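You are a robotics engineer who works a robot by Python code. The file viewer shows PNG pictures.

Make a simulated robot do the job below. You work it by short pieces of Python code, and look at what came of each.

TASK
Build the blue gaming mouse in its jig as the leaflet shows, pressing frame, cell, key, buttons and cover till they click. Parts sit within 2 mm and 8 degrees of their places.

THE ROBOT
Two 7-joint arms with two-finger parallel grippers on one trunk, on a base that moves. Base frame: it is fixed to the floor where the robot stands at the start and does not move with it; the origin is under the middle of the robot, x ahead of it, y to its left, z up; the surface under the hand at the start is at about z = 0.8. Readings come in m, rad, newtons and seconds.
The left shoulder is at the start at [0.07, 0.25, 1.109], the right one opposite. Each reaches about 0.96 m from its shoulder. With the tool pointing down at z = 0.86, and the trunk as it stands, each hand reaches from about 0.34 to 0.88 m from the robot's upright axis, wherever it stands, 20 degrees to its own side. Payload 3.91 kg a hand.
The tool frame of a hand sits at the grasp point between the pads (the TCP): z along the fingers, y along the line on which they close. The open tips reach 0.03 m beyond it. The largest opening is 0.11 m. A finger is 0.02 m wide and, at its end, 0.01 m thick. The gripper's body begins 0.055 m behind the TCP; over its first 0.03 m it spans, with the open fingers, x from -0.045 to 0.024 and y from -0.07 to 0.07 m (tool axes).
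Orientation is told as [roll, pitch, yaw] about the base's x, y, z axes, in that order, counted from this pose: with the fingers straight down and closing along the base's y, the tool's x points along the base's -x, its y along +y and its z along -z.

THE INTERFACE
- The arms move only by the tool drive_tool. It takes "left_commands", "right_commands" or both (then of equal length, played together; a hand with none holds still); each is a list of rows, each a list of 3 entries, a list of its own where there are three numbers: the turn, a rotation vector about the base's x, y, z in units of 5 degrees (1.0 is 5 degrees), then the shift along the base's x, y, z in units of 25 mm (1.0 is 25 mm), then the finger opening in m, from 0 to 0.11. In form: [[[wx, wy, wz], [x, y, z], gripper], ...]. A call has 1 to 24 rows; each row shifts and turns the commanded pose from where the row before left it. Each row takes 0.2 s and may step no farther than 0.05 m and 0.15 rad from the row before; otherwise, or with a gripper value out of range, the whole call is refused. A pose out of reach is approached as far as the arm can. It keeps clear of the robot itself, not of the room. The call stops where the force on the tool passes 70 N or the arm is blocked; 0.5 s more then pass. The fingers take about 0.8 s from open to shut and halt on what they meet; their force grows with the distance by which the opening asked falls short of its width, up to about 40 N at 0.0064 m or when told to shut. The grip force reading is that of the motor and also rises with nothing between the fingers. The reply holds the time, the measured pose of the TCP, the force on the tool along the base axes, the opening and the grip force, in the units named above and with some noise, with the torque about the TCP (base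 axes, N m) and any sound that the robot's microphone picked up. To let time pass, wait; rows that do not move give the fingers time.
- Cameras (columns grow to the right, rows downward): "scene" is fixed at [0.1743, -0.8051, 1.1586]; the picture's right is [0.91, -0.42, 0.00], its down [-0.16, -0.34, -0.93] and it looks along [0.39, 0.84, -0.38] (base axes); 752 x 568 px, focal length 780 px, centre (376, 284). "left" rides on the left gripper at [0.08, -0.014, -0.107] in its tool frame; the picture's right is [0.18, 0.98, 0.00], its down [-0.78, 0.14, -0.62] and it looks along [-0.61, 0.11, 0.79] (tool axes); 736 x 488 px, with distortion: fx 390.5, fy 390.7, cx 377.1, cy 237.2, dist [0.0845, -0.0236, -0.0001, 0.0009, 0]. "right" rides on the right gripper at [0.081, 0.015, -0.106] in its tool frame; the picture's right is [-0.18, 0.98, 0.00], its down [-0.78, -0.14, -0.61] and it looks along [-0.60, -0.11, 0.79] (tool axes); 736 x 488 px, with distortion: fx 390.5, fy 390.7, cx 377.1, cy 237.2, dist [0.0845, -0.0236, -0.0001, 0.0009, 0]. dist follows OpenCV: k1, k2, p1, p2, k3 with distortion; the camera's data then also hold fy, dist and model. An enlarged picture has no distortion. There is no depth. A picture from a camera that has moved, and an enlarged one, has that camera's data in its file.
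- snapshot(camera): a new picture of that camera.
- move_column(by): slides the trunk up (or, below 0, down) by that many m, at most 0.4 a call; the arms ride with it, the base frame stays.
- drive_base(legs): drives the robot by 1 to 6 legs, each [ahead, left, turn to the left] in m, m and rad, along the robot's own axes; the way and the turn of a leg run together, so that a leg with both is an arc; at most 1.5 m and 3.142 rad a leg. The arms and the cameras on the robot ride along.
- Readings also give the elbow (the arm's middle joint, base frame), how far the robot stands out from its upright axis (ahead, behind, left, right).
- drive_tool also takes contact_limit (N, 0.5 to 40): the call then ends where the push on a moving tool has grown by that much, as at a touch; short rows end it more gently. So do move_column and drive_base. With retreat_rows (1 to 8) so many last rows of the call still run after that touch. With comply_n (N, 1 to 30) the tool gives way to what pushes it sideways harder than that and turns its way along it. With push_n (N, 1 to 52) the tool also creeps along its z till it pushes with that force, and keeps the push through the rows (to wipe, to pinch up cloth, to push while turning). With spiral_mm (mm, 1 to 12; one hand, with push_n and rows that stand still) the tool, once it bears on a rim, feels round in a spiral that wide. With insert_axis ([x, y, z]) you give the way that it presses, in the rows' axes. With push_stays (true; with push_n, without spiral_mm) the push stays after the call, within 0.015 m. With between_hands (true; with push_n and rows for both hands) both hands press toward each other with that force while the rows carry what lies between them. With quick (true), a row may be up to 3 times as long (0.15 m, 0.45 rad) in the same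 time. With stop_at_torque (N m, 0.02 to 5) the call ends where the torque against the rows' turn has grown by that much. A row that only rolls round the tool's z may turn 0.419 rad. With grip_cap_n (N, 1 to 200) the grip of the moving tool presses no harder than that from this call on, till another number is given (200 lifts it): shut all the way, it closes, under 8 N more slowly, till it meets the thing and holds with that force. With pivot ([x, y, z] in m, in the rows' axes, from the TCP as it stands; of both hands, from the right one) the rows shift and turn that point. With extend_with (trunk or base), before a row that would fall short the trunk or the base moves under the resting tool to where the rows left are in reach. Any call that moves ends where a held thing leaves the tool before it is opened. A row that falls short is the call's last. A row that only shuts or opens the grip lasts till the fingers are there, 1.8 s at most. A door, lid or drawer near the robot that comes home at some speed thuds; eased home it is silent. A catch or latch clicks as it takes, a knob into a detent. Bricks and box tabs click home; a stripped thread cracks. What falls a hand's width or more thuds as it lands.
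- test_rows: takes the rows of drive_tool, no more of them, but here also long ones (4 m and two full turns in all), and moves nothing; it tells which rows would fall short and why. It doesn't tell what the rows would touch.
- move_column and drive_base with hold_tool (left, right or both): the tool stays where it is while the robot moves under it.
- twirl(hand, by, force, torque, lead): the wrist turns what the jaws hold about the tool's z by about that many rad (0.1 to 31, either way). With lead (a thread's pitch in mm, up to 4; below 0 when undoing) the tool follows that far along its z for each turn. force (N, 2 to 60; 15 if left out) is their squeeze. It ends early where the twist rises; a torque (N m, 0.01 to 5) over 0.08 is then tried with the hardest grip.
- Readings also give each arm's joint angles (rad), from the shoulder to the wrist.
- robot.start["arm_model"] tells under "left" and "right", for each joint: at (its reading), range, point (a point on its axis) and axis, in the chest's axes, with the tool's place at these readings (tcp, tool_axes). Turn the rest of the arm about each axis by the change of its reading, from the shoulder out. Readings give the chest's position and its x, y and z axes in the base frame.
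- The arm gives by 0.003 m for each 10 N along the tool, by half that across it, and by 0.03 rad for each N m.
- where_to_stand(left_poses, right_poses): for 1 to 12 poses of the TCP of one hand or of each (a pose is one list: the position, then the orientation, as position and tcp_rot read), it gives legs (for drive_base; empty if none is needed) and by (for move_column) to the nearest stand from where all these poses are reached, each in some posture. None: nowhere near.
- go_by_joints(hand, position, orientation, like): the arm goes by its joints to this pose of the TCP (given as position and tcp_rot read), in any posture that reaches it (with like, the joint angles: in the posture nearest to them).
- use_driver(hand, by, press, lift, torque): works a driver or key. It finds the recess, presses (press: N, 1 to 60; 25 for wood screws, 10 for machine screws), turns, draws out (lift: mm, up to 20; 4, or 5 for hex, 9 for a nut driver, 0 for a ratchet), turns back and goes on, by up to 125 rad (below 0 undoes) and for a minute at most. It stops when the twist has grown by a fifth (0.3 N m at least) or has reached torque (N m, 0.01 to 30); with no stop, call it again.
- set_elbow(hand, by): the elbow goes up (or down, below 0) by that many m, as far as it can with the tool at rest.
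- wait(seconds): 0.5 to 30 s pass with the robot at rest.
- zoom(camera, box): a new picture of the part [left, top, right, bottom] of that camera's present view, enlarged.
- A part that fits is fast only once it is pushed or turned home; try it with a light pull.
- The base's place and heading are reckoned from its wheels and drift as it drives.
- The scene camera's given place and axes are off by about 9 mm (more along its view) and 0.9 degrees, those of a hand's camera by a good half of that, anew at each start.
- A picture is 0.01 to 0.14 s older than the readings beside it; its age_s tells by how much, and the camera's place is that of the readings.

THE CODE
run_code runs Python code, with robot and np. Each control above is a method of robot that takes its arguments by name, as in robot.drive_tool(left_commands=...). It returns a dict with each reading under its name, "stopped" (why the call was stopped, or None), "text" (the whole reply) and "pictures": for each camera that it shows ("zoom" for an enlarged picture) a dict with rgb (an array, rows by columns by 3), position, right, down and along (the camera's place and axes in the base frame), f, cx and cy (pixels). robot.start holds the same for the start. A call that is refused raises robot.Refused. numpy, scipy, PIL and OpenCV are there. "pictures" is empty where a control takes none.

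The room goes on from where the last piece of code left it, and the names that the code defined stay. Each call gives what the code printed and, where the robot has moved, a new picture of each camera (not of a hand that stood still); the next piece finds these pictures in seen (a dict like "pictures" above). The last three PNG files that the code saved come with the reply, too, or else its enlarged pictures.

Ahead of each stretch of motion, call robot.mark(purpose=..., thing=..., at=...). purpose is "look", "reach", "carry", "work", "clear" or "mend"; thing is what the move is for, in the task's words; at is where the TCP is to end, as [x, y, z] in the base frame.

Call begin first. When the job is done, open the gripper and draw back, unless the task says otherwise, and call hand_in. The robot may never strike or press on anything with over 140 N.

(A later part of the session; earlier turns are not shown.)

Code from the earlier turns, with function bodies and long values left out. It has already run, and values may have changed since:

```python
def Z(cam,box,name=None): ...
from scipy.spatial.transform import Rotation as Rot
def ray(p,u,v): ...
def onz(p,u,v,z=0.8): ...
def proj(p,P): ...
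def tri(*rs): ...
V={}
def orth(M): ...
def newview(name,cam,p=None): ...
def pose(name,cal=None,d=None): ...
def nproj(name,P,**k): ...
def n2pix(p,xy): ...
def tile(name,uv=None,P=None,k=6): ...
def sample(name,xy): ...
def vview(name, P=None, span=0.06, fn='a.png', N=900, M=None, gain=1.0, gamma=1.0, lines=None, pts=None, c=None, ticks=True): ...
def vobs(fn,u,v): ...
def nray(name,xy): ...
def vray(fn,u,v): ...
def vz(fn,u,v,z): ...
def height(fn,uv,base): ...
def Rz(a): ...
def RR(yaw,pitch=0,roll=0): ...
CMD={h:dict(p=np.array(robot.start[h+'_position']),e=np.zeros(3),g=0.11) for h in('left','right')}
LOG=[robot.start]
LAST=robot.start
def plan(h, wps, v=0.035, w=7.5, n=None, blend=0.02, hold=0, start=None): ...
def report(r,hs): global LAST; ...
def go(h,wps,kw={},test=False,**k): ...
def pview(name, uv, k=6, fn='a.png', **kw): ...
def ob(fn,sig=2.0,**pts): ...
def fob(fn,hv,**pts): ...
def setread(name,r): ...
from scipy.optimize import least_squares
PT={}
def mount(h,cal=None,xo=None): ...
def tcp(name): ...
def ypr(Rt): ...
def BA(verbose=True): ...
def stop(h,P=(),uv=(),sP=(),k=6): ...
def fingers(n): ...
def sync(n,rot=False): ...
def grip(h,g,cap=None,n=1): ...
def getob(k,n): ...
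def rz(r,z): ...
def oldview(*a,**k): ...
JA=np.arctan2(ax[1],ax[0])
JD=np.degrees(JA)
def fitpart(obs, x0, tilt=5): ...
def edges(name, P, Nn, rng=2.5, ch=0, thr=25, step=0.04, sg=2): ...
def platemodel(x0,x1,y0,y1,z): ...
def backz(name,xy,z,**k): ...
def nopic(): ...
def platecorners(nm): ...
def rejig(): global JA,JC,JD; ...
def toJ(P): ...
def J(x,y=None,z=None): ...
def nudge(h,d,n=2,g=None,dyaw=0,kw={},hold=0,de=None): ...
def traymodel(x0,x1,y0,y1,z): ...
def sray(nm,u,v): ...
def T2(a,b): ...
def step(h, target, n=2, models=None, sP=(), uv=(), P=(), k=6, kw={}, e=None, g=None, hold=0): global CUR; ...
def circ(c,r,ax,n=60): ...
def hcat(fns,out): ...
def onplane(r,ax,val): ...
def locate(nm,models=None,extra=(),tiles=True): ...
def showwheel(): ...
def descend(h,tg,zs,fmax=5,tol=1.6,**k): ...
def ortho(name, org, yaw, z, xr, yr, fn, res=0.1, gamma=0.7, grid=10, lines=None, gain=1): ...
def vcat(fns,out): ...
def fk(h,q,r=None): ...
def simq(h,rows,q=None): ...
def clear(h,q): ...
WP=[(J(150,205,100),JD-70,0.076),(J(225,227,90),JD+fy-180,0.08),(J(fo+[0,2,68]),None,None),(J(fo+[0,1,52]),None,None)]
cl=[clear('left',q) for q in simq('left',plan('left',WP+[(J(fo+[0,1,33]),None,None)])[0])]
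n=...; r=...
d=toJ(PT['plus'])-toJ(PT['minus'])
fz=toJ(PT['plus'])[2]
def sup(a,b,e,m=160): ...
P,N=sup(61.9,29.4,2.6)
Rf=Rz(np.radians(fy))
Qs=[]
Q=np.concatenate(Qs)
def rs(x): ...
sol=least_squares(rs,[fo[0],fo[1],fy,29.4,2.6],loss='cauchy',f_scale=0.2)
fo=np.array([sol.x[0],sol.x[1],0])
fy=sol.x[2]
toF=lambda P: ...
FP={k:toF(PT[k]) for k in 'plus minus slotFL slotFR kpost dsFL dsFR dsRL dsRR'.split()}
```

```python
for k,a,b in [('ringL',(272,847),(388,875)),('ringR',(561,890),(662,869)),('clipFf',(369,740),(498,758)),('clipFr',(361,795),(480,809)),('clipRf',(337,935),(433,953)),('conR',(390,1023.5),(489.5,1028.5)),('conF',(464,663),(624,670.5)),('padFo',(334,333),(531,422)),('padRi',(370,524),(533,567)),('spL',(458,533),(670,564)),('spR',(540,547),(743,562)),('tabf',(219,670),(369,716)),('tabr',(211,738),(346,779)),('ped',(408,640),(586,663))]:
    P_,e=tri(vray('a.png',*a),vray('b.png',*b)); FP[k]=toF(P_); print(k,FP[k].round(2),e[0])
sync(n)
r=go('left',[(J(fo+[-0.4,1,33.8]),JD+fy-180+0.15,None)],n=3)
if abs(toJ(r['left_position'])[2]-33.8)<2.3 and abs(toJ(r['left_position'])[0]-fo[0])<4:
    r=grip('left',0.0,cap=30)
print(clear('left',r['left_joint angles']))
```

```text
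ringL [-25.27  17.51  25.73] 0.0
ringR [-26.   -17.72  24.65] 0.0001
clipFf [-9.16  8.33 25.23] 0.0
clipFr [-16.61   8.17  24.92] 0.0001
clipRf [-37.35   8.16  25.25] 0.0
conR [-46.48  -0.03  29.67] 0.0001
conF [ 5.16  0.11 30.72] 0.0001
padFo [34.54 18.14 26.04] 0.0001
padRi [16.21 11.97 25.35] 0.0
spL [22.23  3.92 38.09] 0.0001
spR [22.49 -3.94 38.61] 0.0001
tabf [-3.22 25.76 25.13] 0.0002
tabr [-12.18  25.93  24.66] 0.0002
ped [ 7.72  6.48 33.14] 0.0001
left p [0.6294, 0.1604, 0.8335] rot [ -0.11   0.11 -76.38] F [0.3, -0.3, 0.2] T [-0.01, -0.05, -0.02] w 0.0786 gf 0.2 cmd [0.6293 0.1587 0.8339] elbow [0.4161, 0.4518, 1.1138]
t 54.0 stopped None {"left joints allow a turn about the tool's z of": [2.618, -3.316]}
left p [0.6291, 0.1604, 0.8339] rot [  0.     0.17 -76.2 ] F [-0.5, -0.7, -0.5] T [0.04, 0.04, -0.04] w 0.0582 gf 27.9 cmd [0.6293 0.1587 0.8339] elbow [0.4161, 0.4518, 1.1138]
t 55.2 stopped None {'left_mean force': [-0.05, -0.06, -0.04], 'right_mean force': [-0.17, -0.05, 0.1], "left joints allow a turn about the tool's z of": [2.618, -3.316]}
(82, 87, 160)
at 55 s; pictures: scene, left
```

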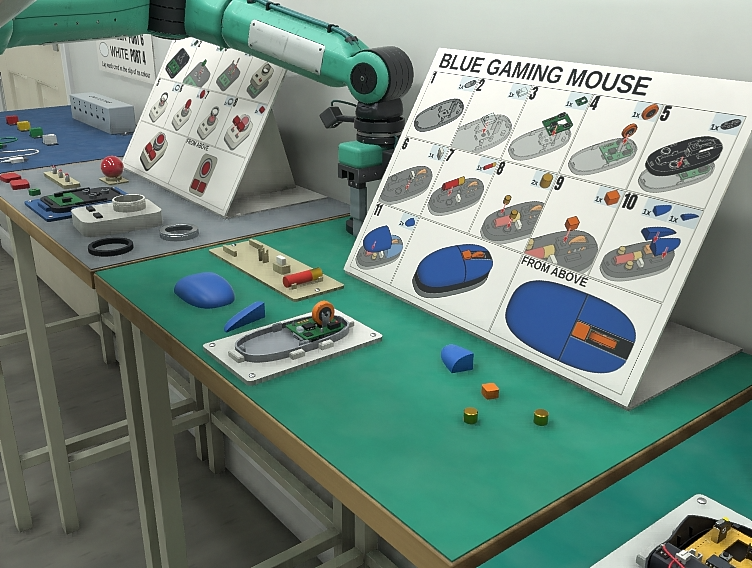

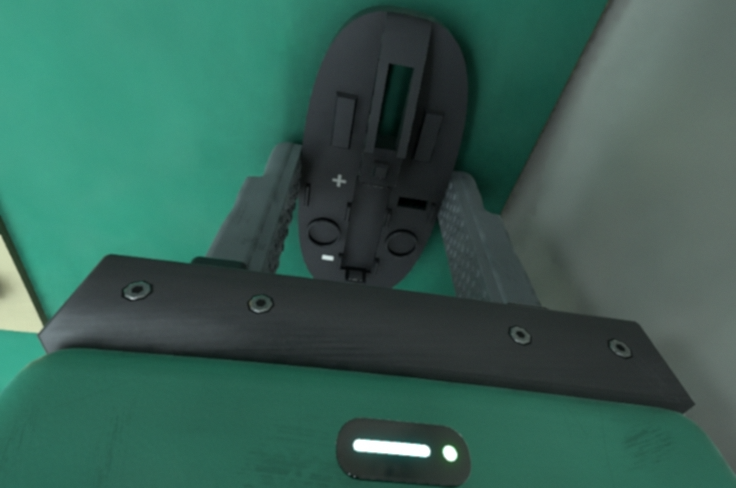

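```python
robot.mark(purpose='carry',thing='frame',at=J(2,0,46).tolist())
WP=[(J(fo+[0,3,80]),None,None),(J(175,222,93),JD-100,None),(J(10,15,92),JD-177,None),(J(2,-0.5,77),JD-180,None)]
go('left',WP,test=True)
r=go('left',WP)
n,s=stop('left',uv=[(385,70),(375,150),(365,230)],sP=[J(-30,0,45),J(35,0,45)],k=3.5); t=locate(n); CUR=n
pview(n,(378,160),4,'a.png',N=800,M=1000,gamma=0.6)
vview(s,J(0,0,35),0.135,'b.png',N=1200,M=750,gamma=0.6);
```

```text
17 every row is in reach
left p [0.4027, -0.1201, 0.8744] rot [   0.29    0.   -167.48] F [-0.4, 0.1, -0.4] T [0.01, -0.02, 0.03] w 0.0582 gf 27.6 cmd [ 0.4007 -0.1222  0.8771] elbow [0.4689, 0.2446, 1.1314]
t 59.1 stopped None {"left joints allow a turn about the tool's z of": [1.745, -4.014]}
views L30 S30
L30 edges 92 / 97 xy [ 8. 84.] rms 0.023 tcpJ [ 3.84  1.04 74.75] yprJ [179.9    0.     0.27] tcp-read [-0.6 -0.2  0.5]
at 59 s; pictures: scene, left, a.png, b.png
```

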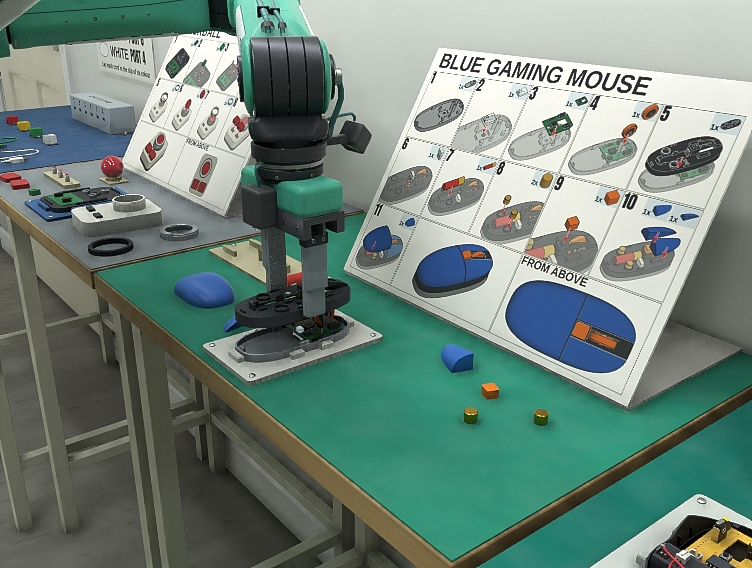

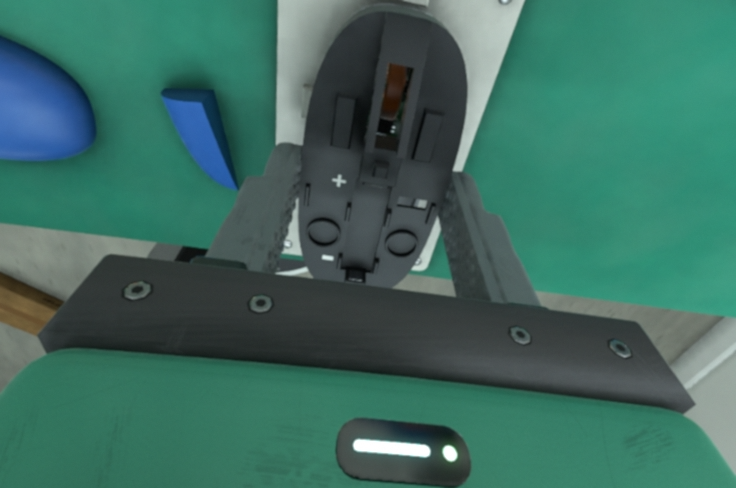

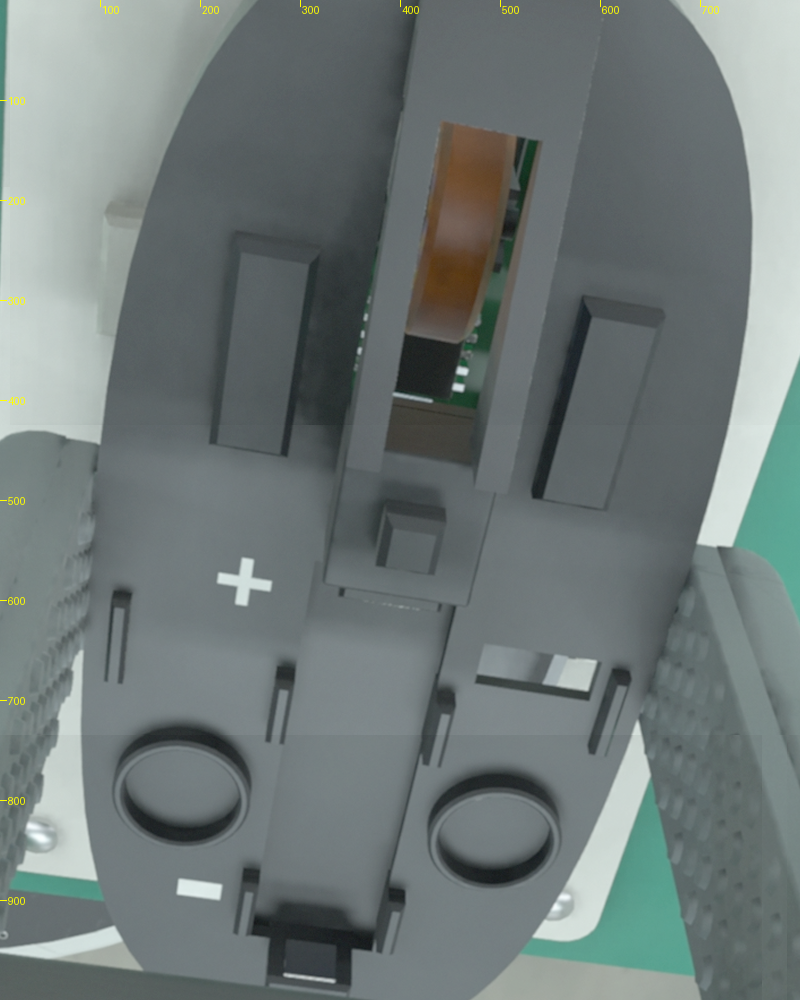

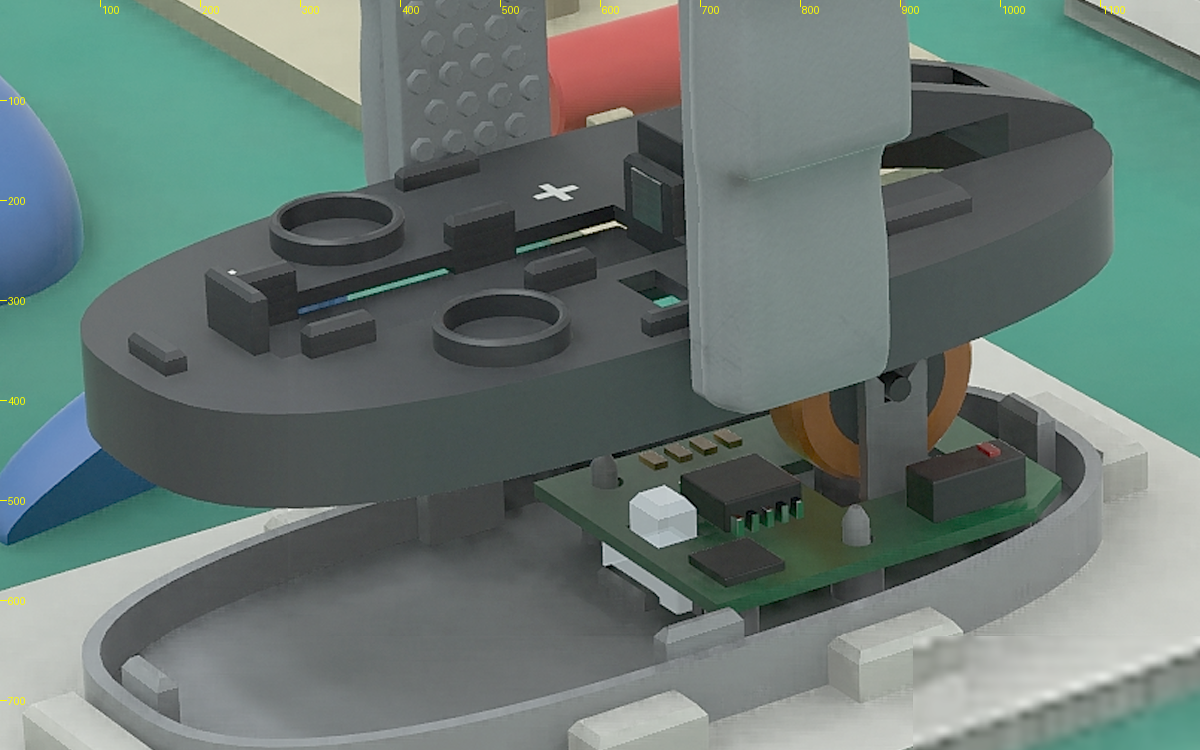

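```python
A_=dict(plus=(244.5,581.5),minus=(199.5,889),slotFL=(441,121),slotFR=(542,141),dsFL=(484,644),dsFR=(600,661),dsRL=(474,683),dsRR=(589,701),kpost=(410,544));B_=dict(plus=(556,191),dsRL=(619,281),dsFL=(655,270))
x=fitpart([('a.png',*A_[k],FP[k]-[0,0,24]) for k in A_]+[('b.png',*B_[k],FP[k]-[0,0,24]) for k in B_],[0,0,52,0,0,0])
Rp=RR(*x[3:]).as_matrix()
for k,a,b in[('ringL',(182,793),(337,213)),('ringR',(494,838),(502,313)),('clipFf',(283,683),(507,203)),('clipFr',(275,743),(452,218)),('clipRFf',(444,707),(586,249)),('clipRRf',(395,906),(366,311)),('clipRRr',(386,952),(308,329)),('conF',(389,604),(646,174)),('tabr',(114,682),(403,171))]:
    P_,e=T2(('a.png',*a),('b.png',*b)); FP[k]=(P_-x[:3])@Rp+[0,0,24]; print(k,FP[k].round(2),e)
def hold(n,x):
    # remember the part's pose in the tool
    global HELD
    p,R=tcp(n); R=Rz(-JA)@R; HELD=(R.T@(x[:3]-toJ(p)),R.T@RR(*x[3:]).as_matrix())
def held(n):
    p,R=tcp(n); R=Rz(-JA)@R; return toJ(p)+R@HELD[0],R@HELD[1]
def hp(n):
    p,R=held(n); return p.round(2),Rot.from_matrix(R).as_euler('xyz',degrees=True)[::-1].round(2)
hold(n,x)
OUT=sup(61.9,29.4,2.8)[0]; OUT=np.r_[OUT,OUT[:1]]
def showframe():
    p,R=held(n); vview(s,J(0,0,(p[2]+12)/2),0.135,'b.png',N=1200,M=700,gamma=0.6,lines=[J(OUT@R.T+p),J((OUT-[0,0,11.5])@R.T+p),(J(OUT+[0,0.07,13]),(0,255,255))])
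showframe()
for uv in[(195,120),(215,165),(45,80),(45,135)]: tile(n,uv)
```

```text
part [ 3.08  0.96 51.1  -0.16  0.39  0.42] res [0.3 0.6 0.8 0.2 0.2 0.5 0.5 0.8 1.3 0.7 0.4 0.1]
ringL [-24.74  17.67  26.48] 0.0003
ringR [-24.73 -17.18  26.74] 0.0002
clipFf [-8.31  8.77 26.79] 0.0001
clipFr [-15.73   8.48  26.96] 0.0
clipRFf [-8.34 -8.07 26.98] 0.0002
clipRRf [-36.39  -8.19  26.81] 0.0001
clipRRr [-43.74  -8.5   26.71] 0.0001
conF [ 4.66  0.13 30.06] 0.0001
tabr [-11.74  25.85  25.83] 0.0
at 59 s; pictures: b.png
```

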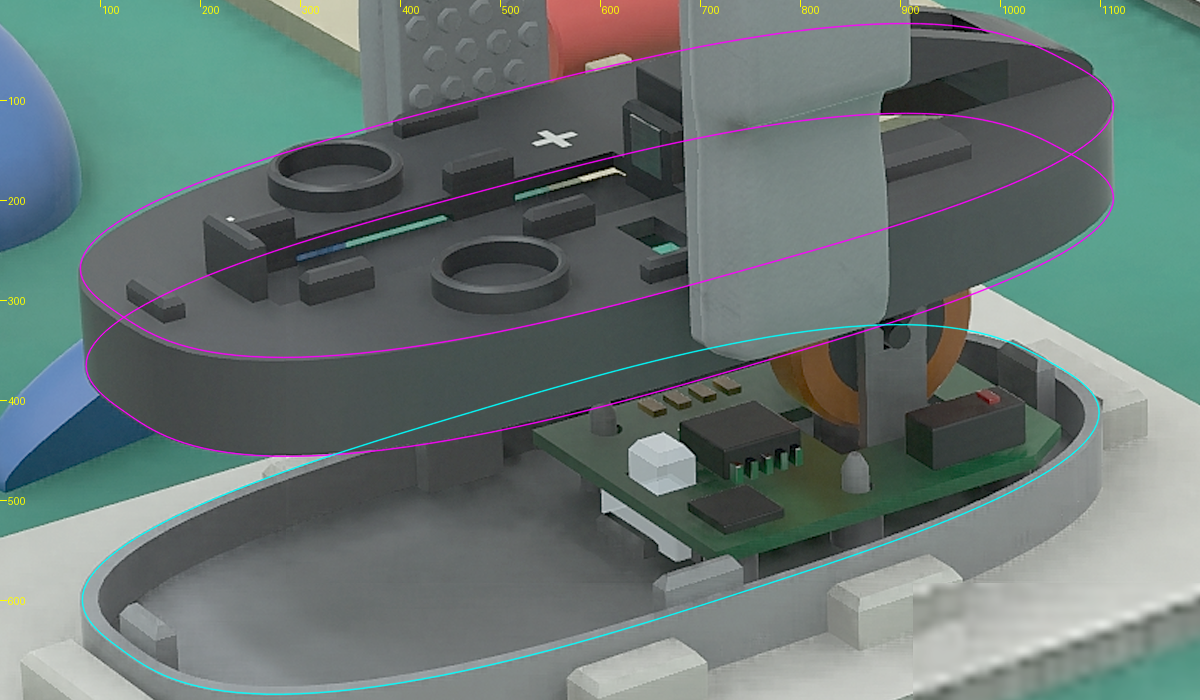

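```python
def pstep(h,pp,rot=None,**k):
    # move the held part to pp (jig mm); with rot (yaw,pitch,roll in the jig frame) also set its attitude
    R=Rz(-JA)@tcp(CUR)[1]; e=None
    if rot is not None:
        sync(CUR,True); R=RR(*rot).as_matrix()@HELD[1].T; e=ypr(Rz(JA)@R); e[0]=CMD[h]['e'][0]+(e[0]-CMD[h]['e'][0]+180)%360-180
    n,s,t=step(h,np.array(pp)-R@HELD[0],e=e,**k); print('PART',hp(n)); return n,s,t
def report(r,hs):
    global LAST
    LAST=r; LOG.append(r)
    for h in hs: print(h,'J',toJ(r[h+'_position']).round(1),'FJ',(np.array(r[h+'_force'])@Rz(JA)).round(1),'TJ',(np.array(r[h+'_torque'])@Rz(JA)).round(2),'w',r[h+'_gripper_width'],'gf',r[h+'_grasp_force'],'t',r['clock'],r['stopped'] or '',{k:v for k,v in r.items() if k not in robot.start and 'joints allow' not in k and not (k.endswith('mean force') and not k.startswith(h))} or '')
def pdesc(h,pts,rot=None,fmax=5,tol=2.6,**k):
    for i,p in enumerate(pts):
        n,s,t=pstep(h,p,rot if i==0 else None,**k)
        if np.linalg.norm(LAST[h+'_force'])>fmax or (i and np.abs(held(n)[0]-p)[:2].max()>tol): print('halted'); break
    return n,s,t
def look(h,uv=(),P=(),sP=(),k=6):
    s='S'+CUR[1:]
    for p in uv: tile(CUR,p,k=k)
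    for p in P: tile(CUR,P=p,k=k)
    if len(sP):
        newview(s,'scene')
        for p in sP: tile(s,P=p)
    return CUR,s
n,s,t=pdesc('left',[[0,-0.6,42.5],[0,-0.7,38]],rot=(0,0,0))
n,s=look('left',uv=[(395,105)],sP=[J(-30,0,30),J(35,0,30)],k=4)
pview(n,(395,105),5,'a.png',N=400,M=600,gamma=0.6);showframe()
```

```text
left J [ 2.1 -1.9 68.1] FJ [-0.1 -0.4  0.4] TJ [ 0.02  0.02 -0.03] w 0.0582 gf 27.4 t 59.9  
views L31 S31
L31 edges 99 / 100 xy [11. 88.] rms 0.026 tcpJ [ 1.69 -1.53 67.5 ] yprJ [179.92   0.3    0.46] tcp-read [-0.5  0.2 -0.6]
miss [ 1.1  -1.19  1.35]
PART (array([ 1.06, -1.69, 43.85]), array([-0.14,  0.1 ,  0.24]))
left J [ 0.  -1.2 62.7] FJ [ 0.   1.1 -0.3] TJ [-0.02 -0.02  0.  ] w 0.0582 gf 27.0 t 60.6  
views L32 S32
L32 edges 99 / 100 xy [11. 88.] rms 0.023 tcpJ [-0.36 -1.62 62.71] yprJ [179.93   0.34   0.47] tcp-read [-0.3 -0.5  0. ]
miss [-0.99 -1.08  1.06]
PART (array([-0.98, -1.78, 39.06]), array([-0.13,  0.05,  0.22]))
at 61 s; pictures: scene, left, a.png, b.png
```

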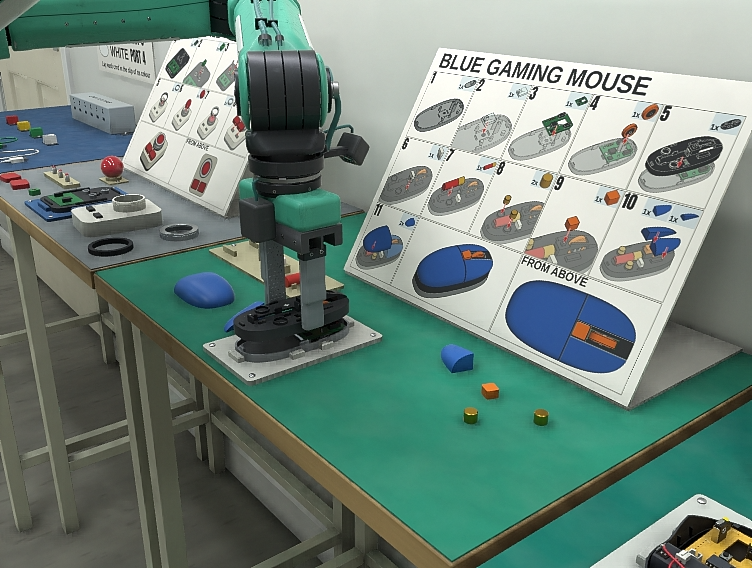

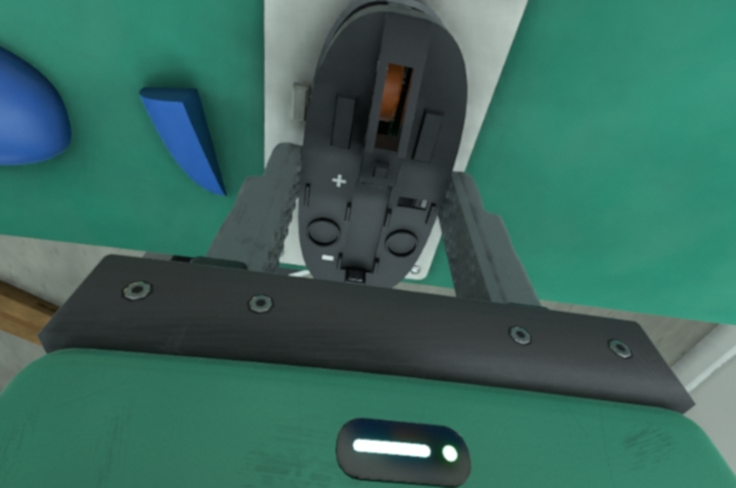

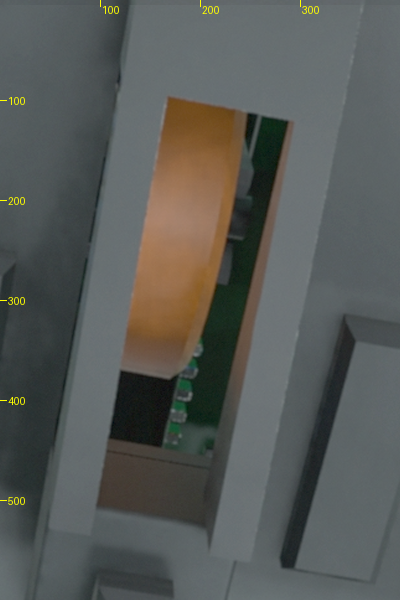

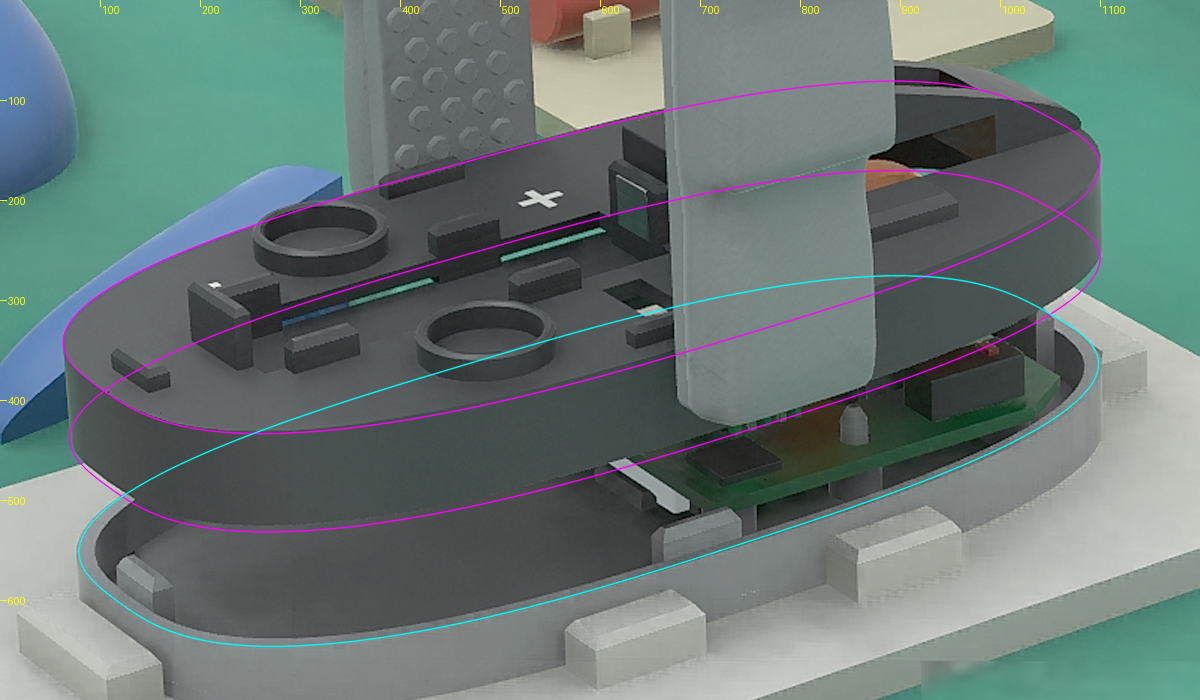

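```python
n,s,t=pdesc('left',[[-0.1,-0.8,35],[0,-0.6,31.3],[0,-0.3,28]])
n,s=look('left',uv=[(395,105)],sP=[J(-30,0,20),J(35,0,20)],k=4)
pview(n,(395,105),5,'a.png',N=400,M=600,gamma=0.6);showframe()
```

```text
left J [ 1.9 -0.2 59. ] FJ [ 0.8  0.  -0.2] TJ [-0.   -0.01  0.01] w 0.0582 gf 28.3 t 61.2  
views L33 S33
L33 edges 99 / 100 xy [15. 84.] rms 0.027 tcpJ [ 0.8  -0.31 59.14] yprJ [179.9    0.31   0.53] tcp-read [-1.  -0.4  0.1]
miss [0.28 0.33 0.49]
PART (array([ 0.17, -0.49, 35.49]), array([-0.16,  0.09,  0.16]))
left J [-0.2 -0.2 54.1] FJ [-0.4 -0.1 -0.4] TJ [ 0.04  0.   -0.01] w 0.0582 gf 27.6 t 61.9  
views L34 S34
L34 edges 103 / 104 xy [18. 85.] rms 0.023 tcpJ [-0.24 -0.68 54.66] yprJ [179.94   0.41   0.51] tcp-read [ 0.  -0.5  0.6]
miss [-0.87 -0.27 -0.29]
PART (array([-0.82, -0.86, 31.01]), array([-0.13, -0.02,  0.18]))
left J [ 1.4  0.3 52.5] FJ [ 0.4  0.4 -0.9] TJ [ 0.01  0.03 -0.01] w 0.0582 gf 27.6 t 62.5  
views L35 S35
L35 edges 105 / 106 xy [20. 85.] rms 0.029 tcpJ [-0.83 -0.76 52.48] yprJ [179.94   0.39  -0.01] tcp-read [-1.9 -1.5 -0. ]
miss [-1.42 -0.64  0.83]
PART (array([-1.43, -0.72, 28.83]), array([-0.12,  0.01,  0.7 ]))
at 62 s; pictures: scene, left, a.png, b.png
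```

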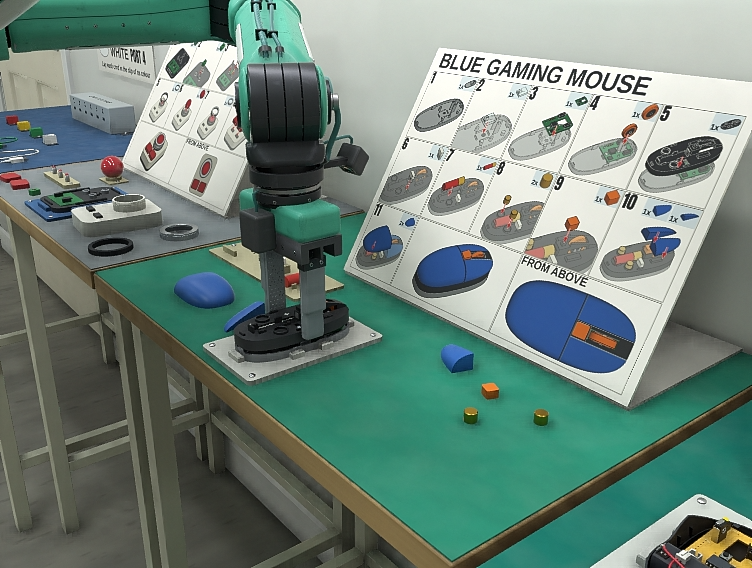

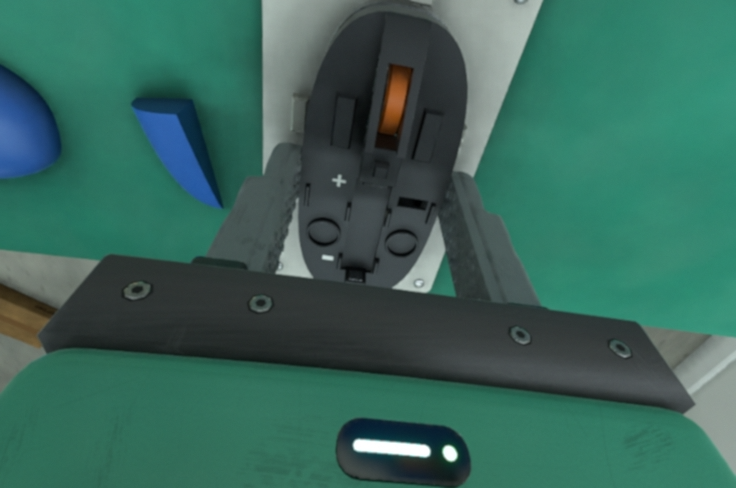

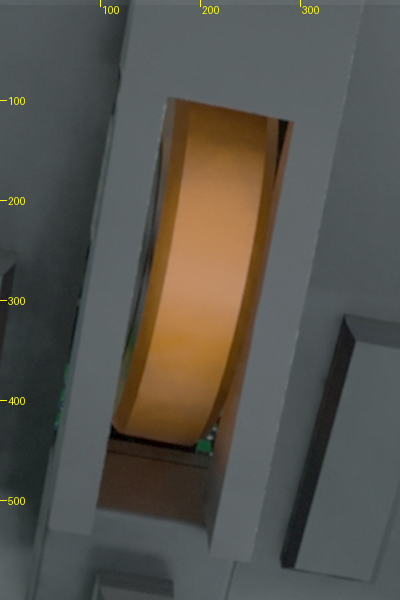

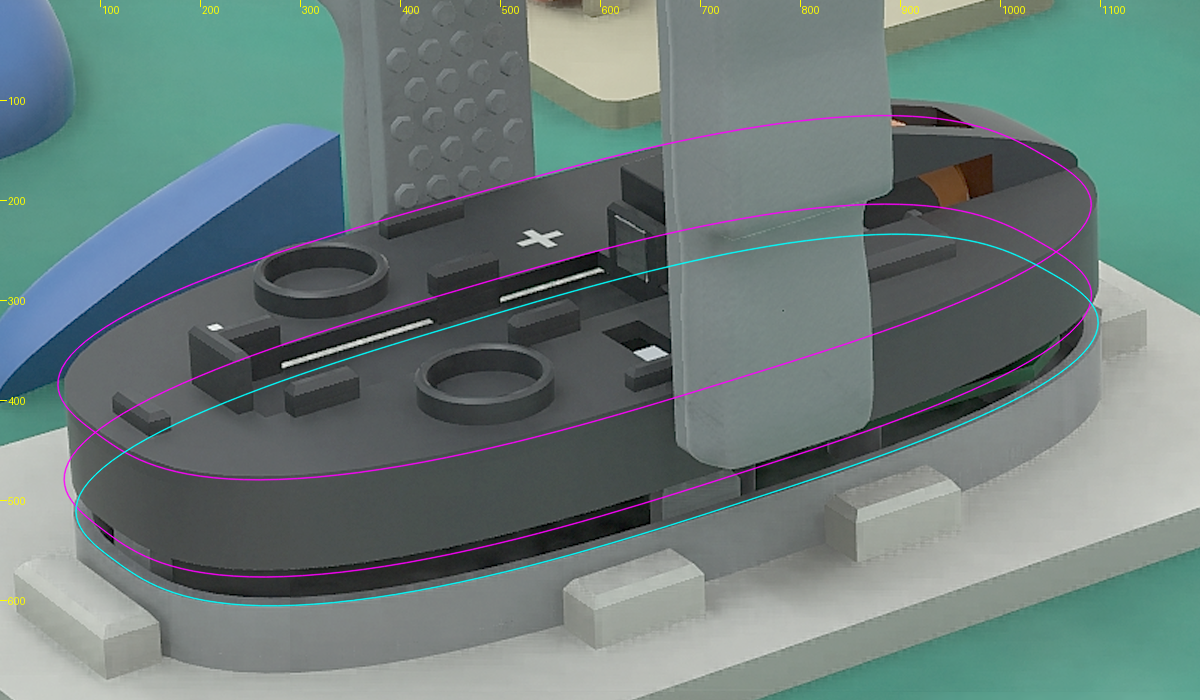

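```python
_edges=edges
def edges(name,P,Nn,**k):
    ok,xy,t,c=_edges(name,P,Nn,**k); h=V[name]['cam']
    if h!='scene':
        uv=n2pix(V[name]['p'],xy); lim=255+(uv[:,0]-105)*67/535 if h=='left' else 316-(uv[:,0]-100)*78/575
        ok&=uv[:,1]<lim-9
    return ok,xy,t,c
V[n]['d']=np.zeros(6); locate(n,tiles=False); print(hp(n))
n,s,t=pdesc('left',[[0,0,25.3]])
n,s=look('left',sP=[J(-30,0,20),J(35,0,20)]);showframe()
```

```text
L35 edges 83 / 84 xy [ 0. 83.] rms 0.015 tcpJ [ 0.96 -0.25 52.38] yprJ [179.92   0.34   0.47] tcp-read [-0.3 -0.6 -0.1]
(array([ 0.34, -0.41, 28.73]), array([-0.14,  0.06,  0.23]))
left J [ 0.9  1.  48.2] FJ [0.9 0.7 1. ] TJ [ 0.02  0.03 -0.03] w 0.0582 gf 28.3 t 63.2  
views L36 S36
L36 edges 81 / 82 xy [ 0. 81.] rms 0.019 tcpJ [ 0.38  0.52 48.91] yprJ [179.93   0.3    0.4 ] tcp-read [-0.4 -0.6  0.7]
miss [-0.24  0.36 -0.04]
PART (array([-0.25,  0.38, 25.26]), array([-0.13,  0.1 ,  0.29]))
at 63 s; pictures: scene, left, b.png
```

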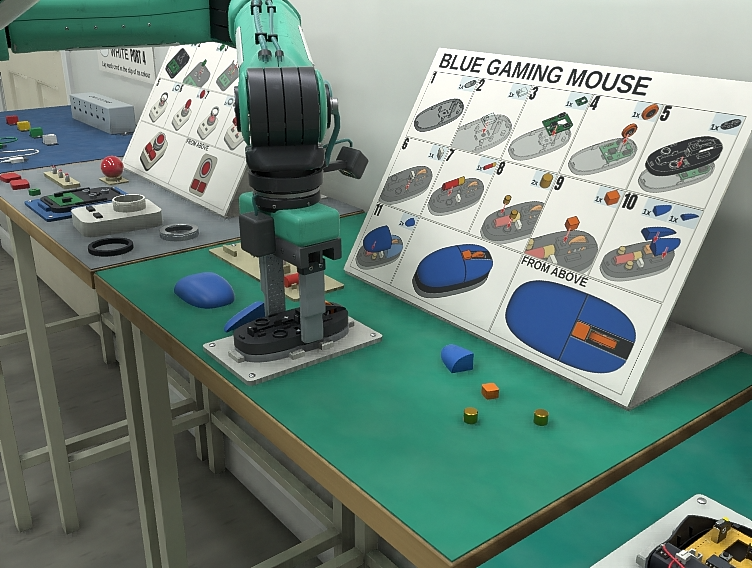

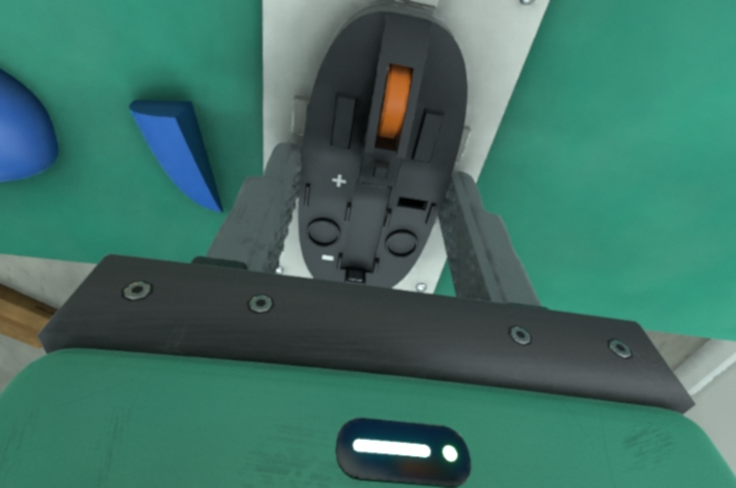

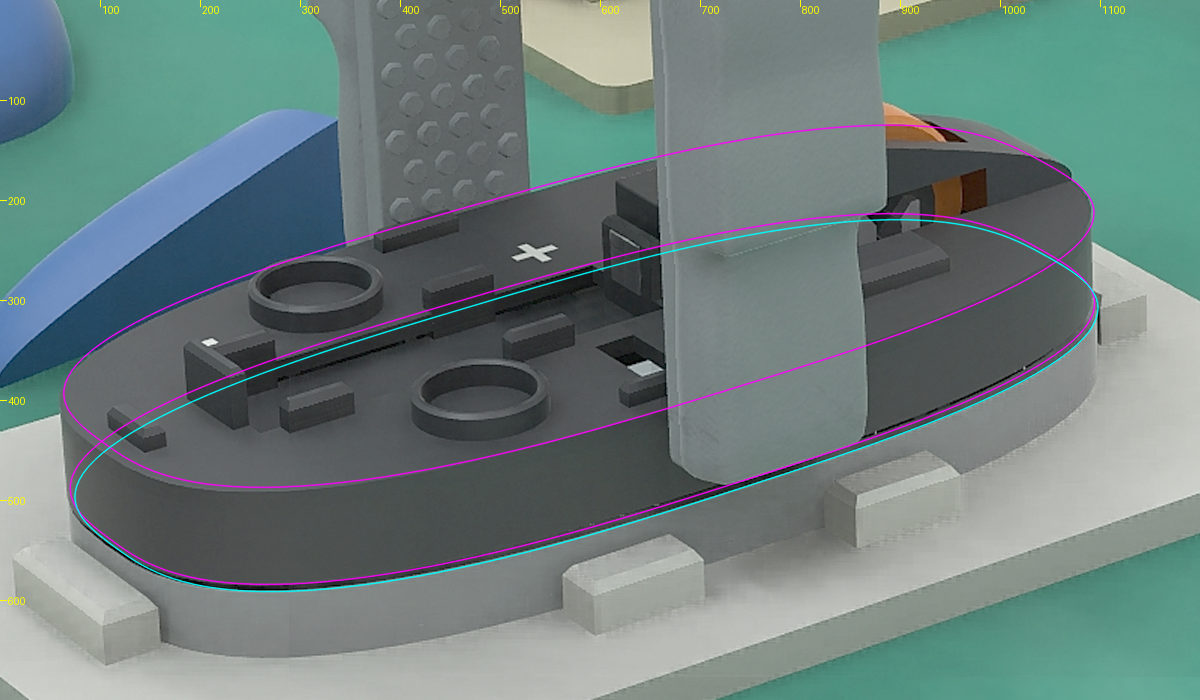

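```python
def press(h,F,n=4,g=None,**kw):
    g=CMD[h]['g'] if g is None else g
    r=robot.drive_tool(**{h+'_commands':[[[0,0,0],[0,0,0],g]]*n},push_n=F,**kw); CMD[h]['p']=np.array(r[h+'_position']); report(r,[h]); return r
def here(h,**k):
    global CUR
    n,s=stop(h,**k); t=locate(n); CUR=n; return n,s,t
robot.mark(purpose='work',thing='frame',at=J(0.6,0,48).tolist())
r=press('left',20); print([l for l in r['text'].split('\n') if not l.startswith(('right','left_','chest','trunk','robot','stands'))])
n,s,t=here('left',sP=[J(-30,0,20),J(35,0,20)]);print(hp(n));vview(s,J(0,0,18),0.135,'b.png',N=1000,M=550,gamma=0.6);
```

```text
left J [ 0.4  1.5 47. ] FJ [ 2.6 -1.8 19.5] TJ [0.12 0.19 0.02] w 0.0582 gf 27.9 t 64.1  {'left_mean force': [2.08, -0.76, 13.97], 'heard': 'snap'}
['clock: 64.1', "left joints allow a turn about the tool's z of: [1.92, -4.014]", 'heard: snap']
views L37 S37
L37 edges 80 / 81 xy [ 0. 80.] rms 0.019 tcpJ [ 0.9   0.61 47.32] yprJ [179.99   0.25   0.5 ] tcp-read [ 0.7 -0.8  0.3]
(array([ 0.25,  0.43, 23.67]), array([-0.08,  0.15,  0.19]))
at 64 s; pictures: scene, b.png
```

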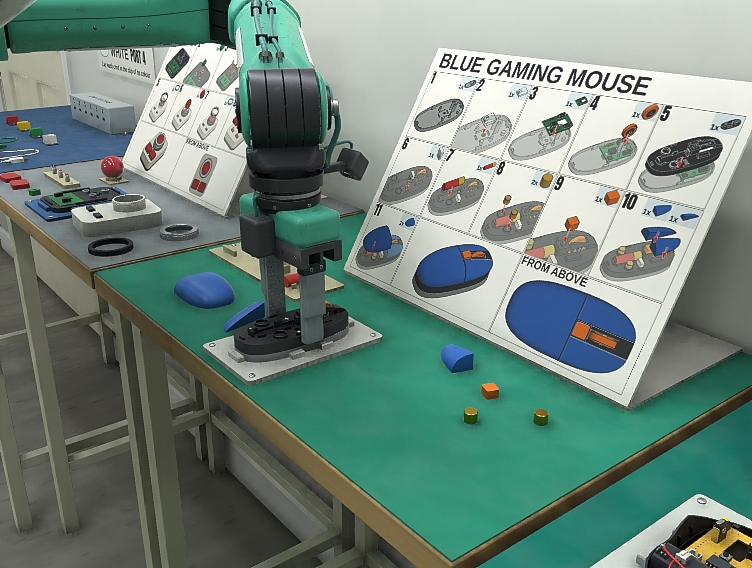

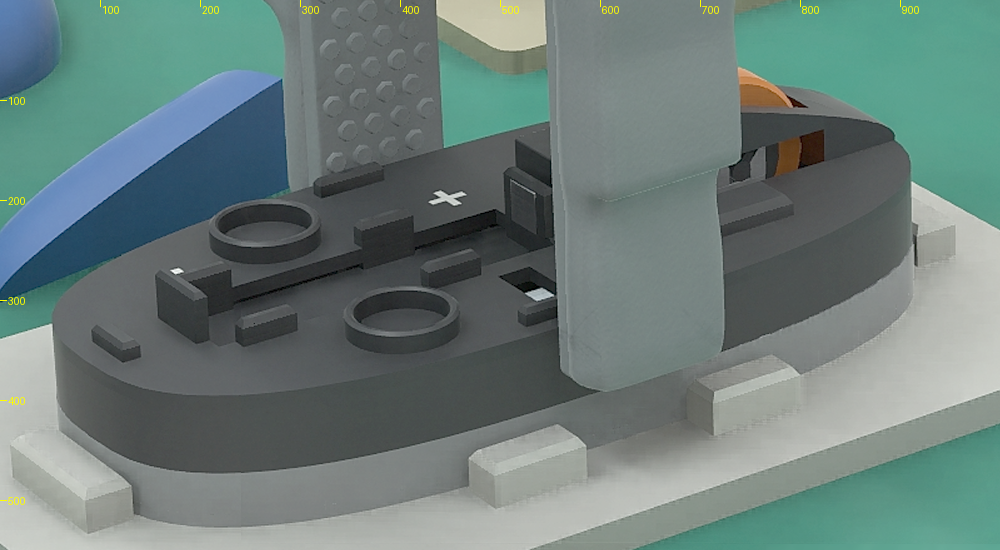

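```python
def pull(h,mm=2.4,lim=4):
    r=robot.drive_tool(**{h+'_commands':[[[0,0,0],[0,0,mm/3/25],CMD[h]['g']]]*3},contact_limit=lim); CMD[h]['p']=np.array(r[h+'_position']); report(r,[h]); return r
r=pull('left')
n,s,t=here('left',sP=[J(-30,0,20),J(35,0,20)]);print(hp(n));vview(s,J(0,0,18),0.135,'b.png',N=1000,M=550,gamma=0.6);
```

```text
left J [ 0.6  0.5 47.1] FJ [ 1.1 -2.9  0.3] TJ [-0.07 -0.03 -0.02] w 0.0582 gf 27.9 t 65.0 stopped in row 2 (left hand): the force on the tool changed by as much as was asked; the commanded pose now lies on the row's line, as far along as the tool got {'stopped in row 2 (left hand)': "the force on the tool changed by as much as was asked; the commanded pose now lies on the row's line, as far along as the tool got"}
views L38 S38
L38 edges 82 / 83 xy [ 0. 82.] rms 0.022 tcpJ [ 0.39  0.7  47.88] yprJ [179.93   0.32   0.61] tcp-read [-0.3  0.1  0.8]
(array([-0.23,  0.48, 24.23]), array([-0.14,  0.07,  0.08]))
at 65 s; pictures: scene, b.png
```

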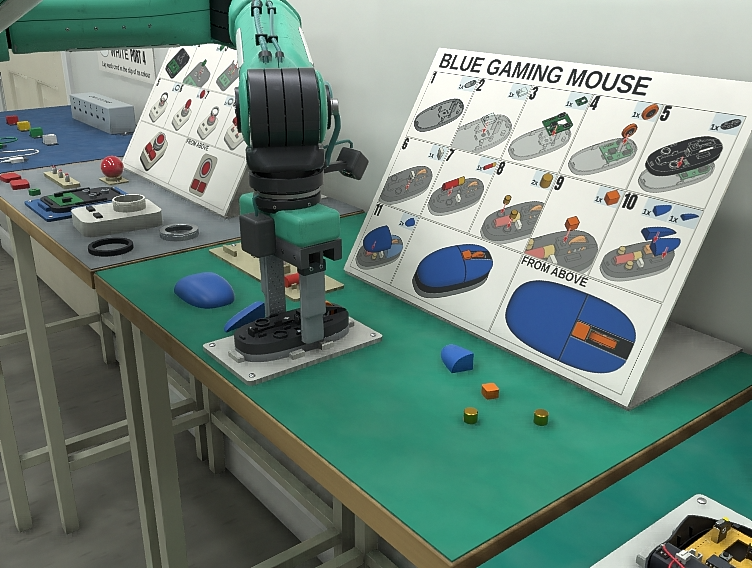

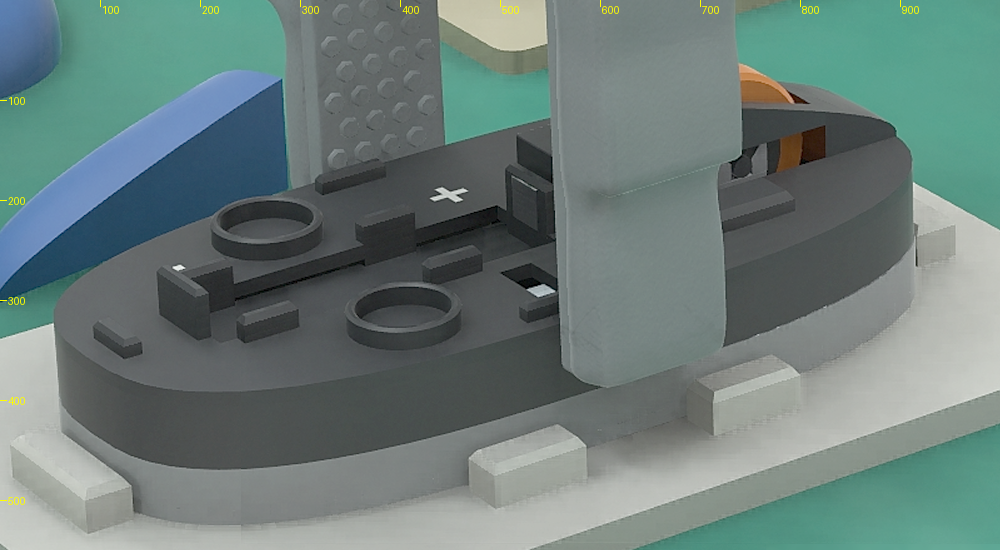

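```python
r=pull('left',1.5,3)
n,s,t=here('left',sP=[J(-30,0,20),J(35,0,20)]);print(hp(n));vview(s,J(0,0,18),0.135,'b.png',N=1000,M=550,gamma=0.6);
```

```text
left J [ 0.5  0.6 47.5] FJ [ 0.2 -3.5 -1.8] TJ [-0.14 -0.05  0.03] w 0.0582 gf 28.0 t 65.9  
views L39 S39
L39 edges 82 / 83 xy [ 0. 82.] rms 0.022 tcpJ [ 0.41  0.81 48.29] yprJ [179.98   0.39   0.73] tcp-read [-0.2  0.2  0.8]
(array([-0.18,  0.54, 24.64]), array([-0.08,  0.01, -0.04]))
at 66 s; pictures: scene, b.png
```

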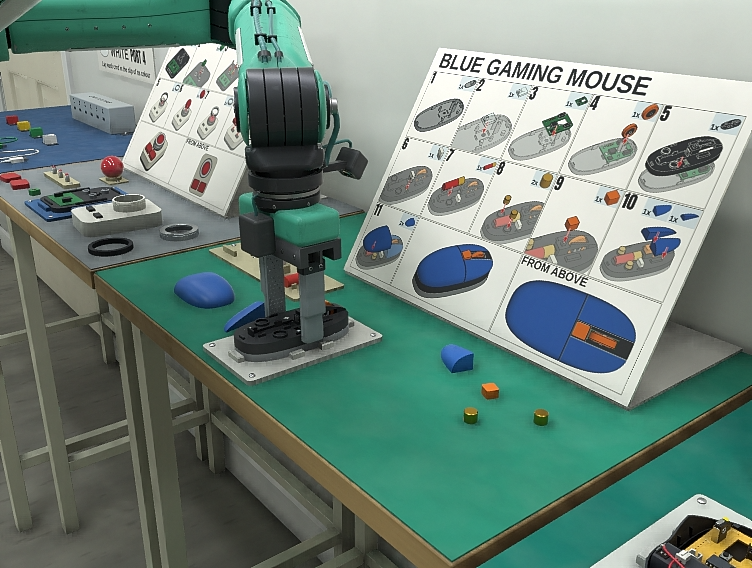

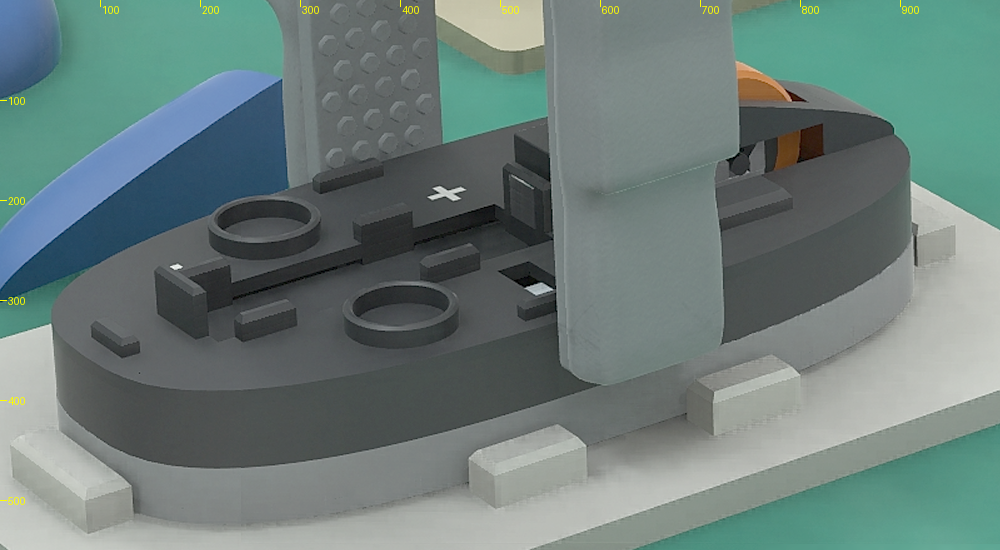

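```python
robot.mark(purpose='clear',thing='frame',at=J(0,0,90).tolist())
r=grip('left',0.074); sync(n); CMD['left']['p']+=Rz(JA)@[0,0.0005,0.0005]
dg=toJ(PT['dongT']); print(dg)
robot.mark(purpose='reach',thing='receiver',at=J(dg+[0,-2,25.4]).tolist())
r=go('left',[(J(0.5,1,90),None,0.074),(J(dg+[-8,-18,60]),JD-93,0.026),(J(dg+[0,-2,30]),JD-90,0.026)])
n,s,t=here('left',P=[PT['dongT']],sP=[J(-30,0,20),J(35,0,20),PT['dongT']])
def box(c,hx,hy,R=np.eye(3)): return J(np.array([[hx,hy,0],[-hx,hy,0],[-hx,-hy,0],[hx,-hy,0],[hx,hy,0]])@R.T+c)
ln=[box(dg,3.25,7),box(dg-[0,0,8],3.25,7)]
vview(n,PT['dongT'],0.04,'a.png',N=500,M=400,gamma=0.8,lines=ln)
vview(s,J(0,0,24),0.135,'b.png',N=1300,M=700,gamma=0.6,pts=J([FP[k]+[0,0,0.3] for k in FP]));
```

```text
left J [ 0.4  2.3 50.1] FJ [-0.2  0.2  0.5] TJ [-0.01 -0.03  0.  ] w 0.0744 gf 0.1 t 66.6  {'left_mean force': [0.09, -0.7, -0.3]}
[ 94.9047 177.9167  22.687 ]
left J [ 94.6 175.   53.1] FJ [0.1 0.8 0.5] TJ [ 0.01 -0.01 -0.04] w 0.0255 gf 0.0 t 70.1  
views L40 S40
L40 edges 89 / 89 xy [89.  0.] rms 0.013 tcpJ [ 95.82 174.84  52.33] yprJ [-90.     0.22  -0.38] tcp-read [ 1.3  0.1 -0.8]
at 70 s; pictures: scene, left, a.png, b.png
```

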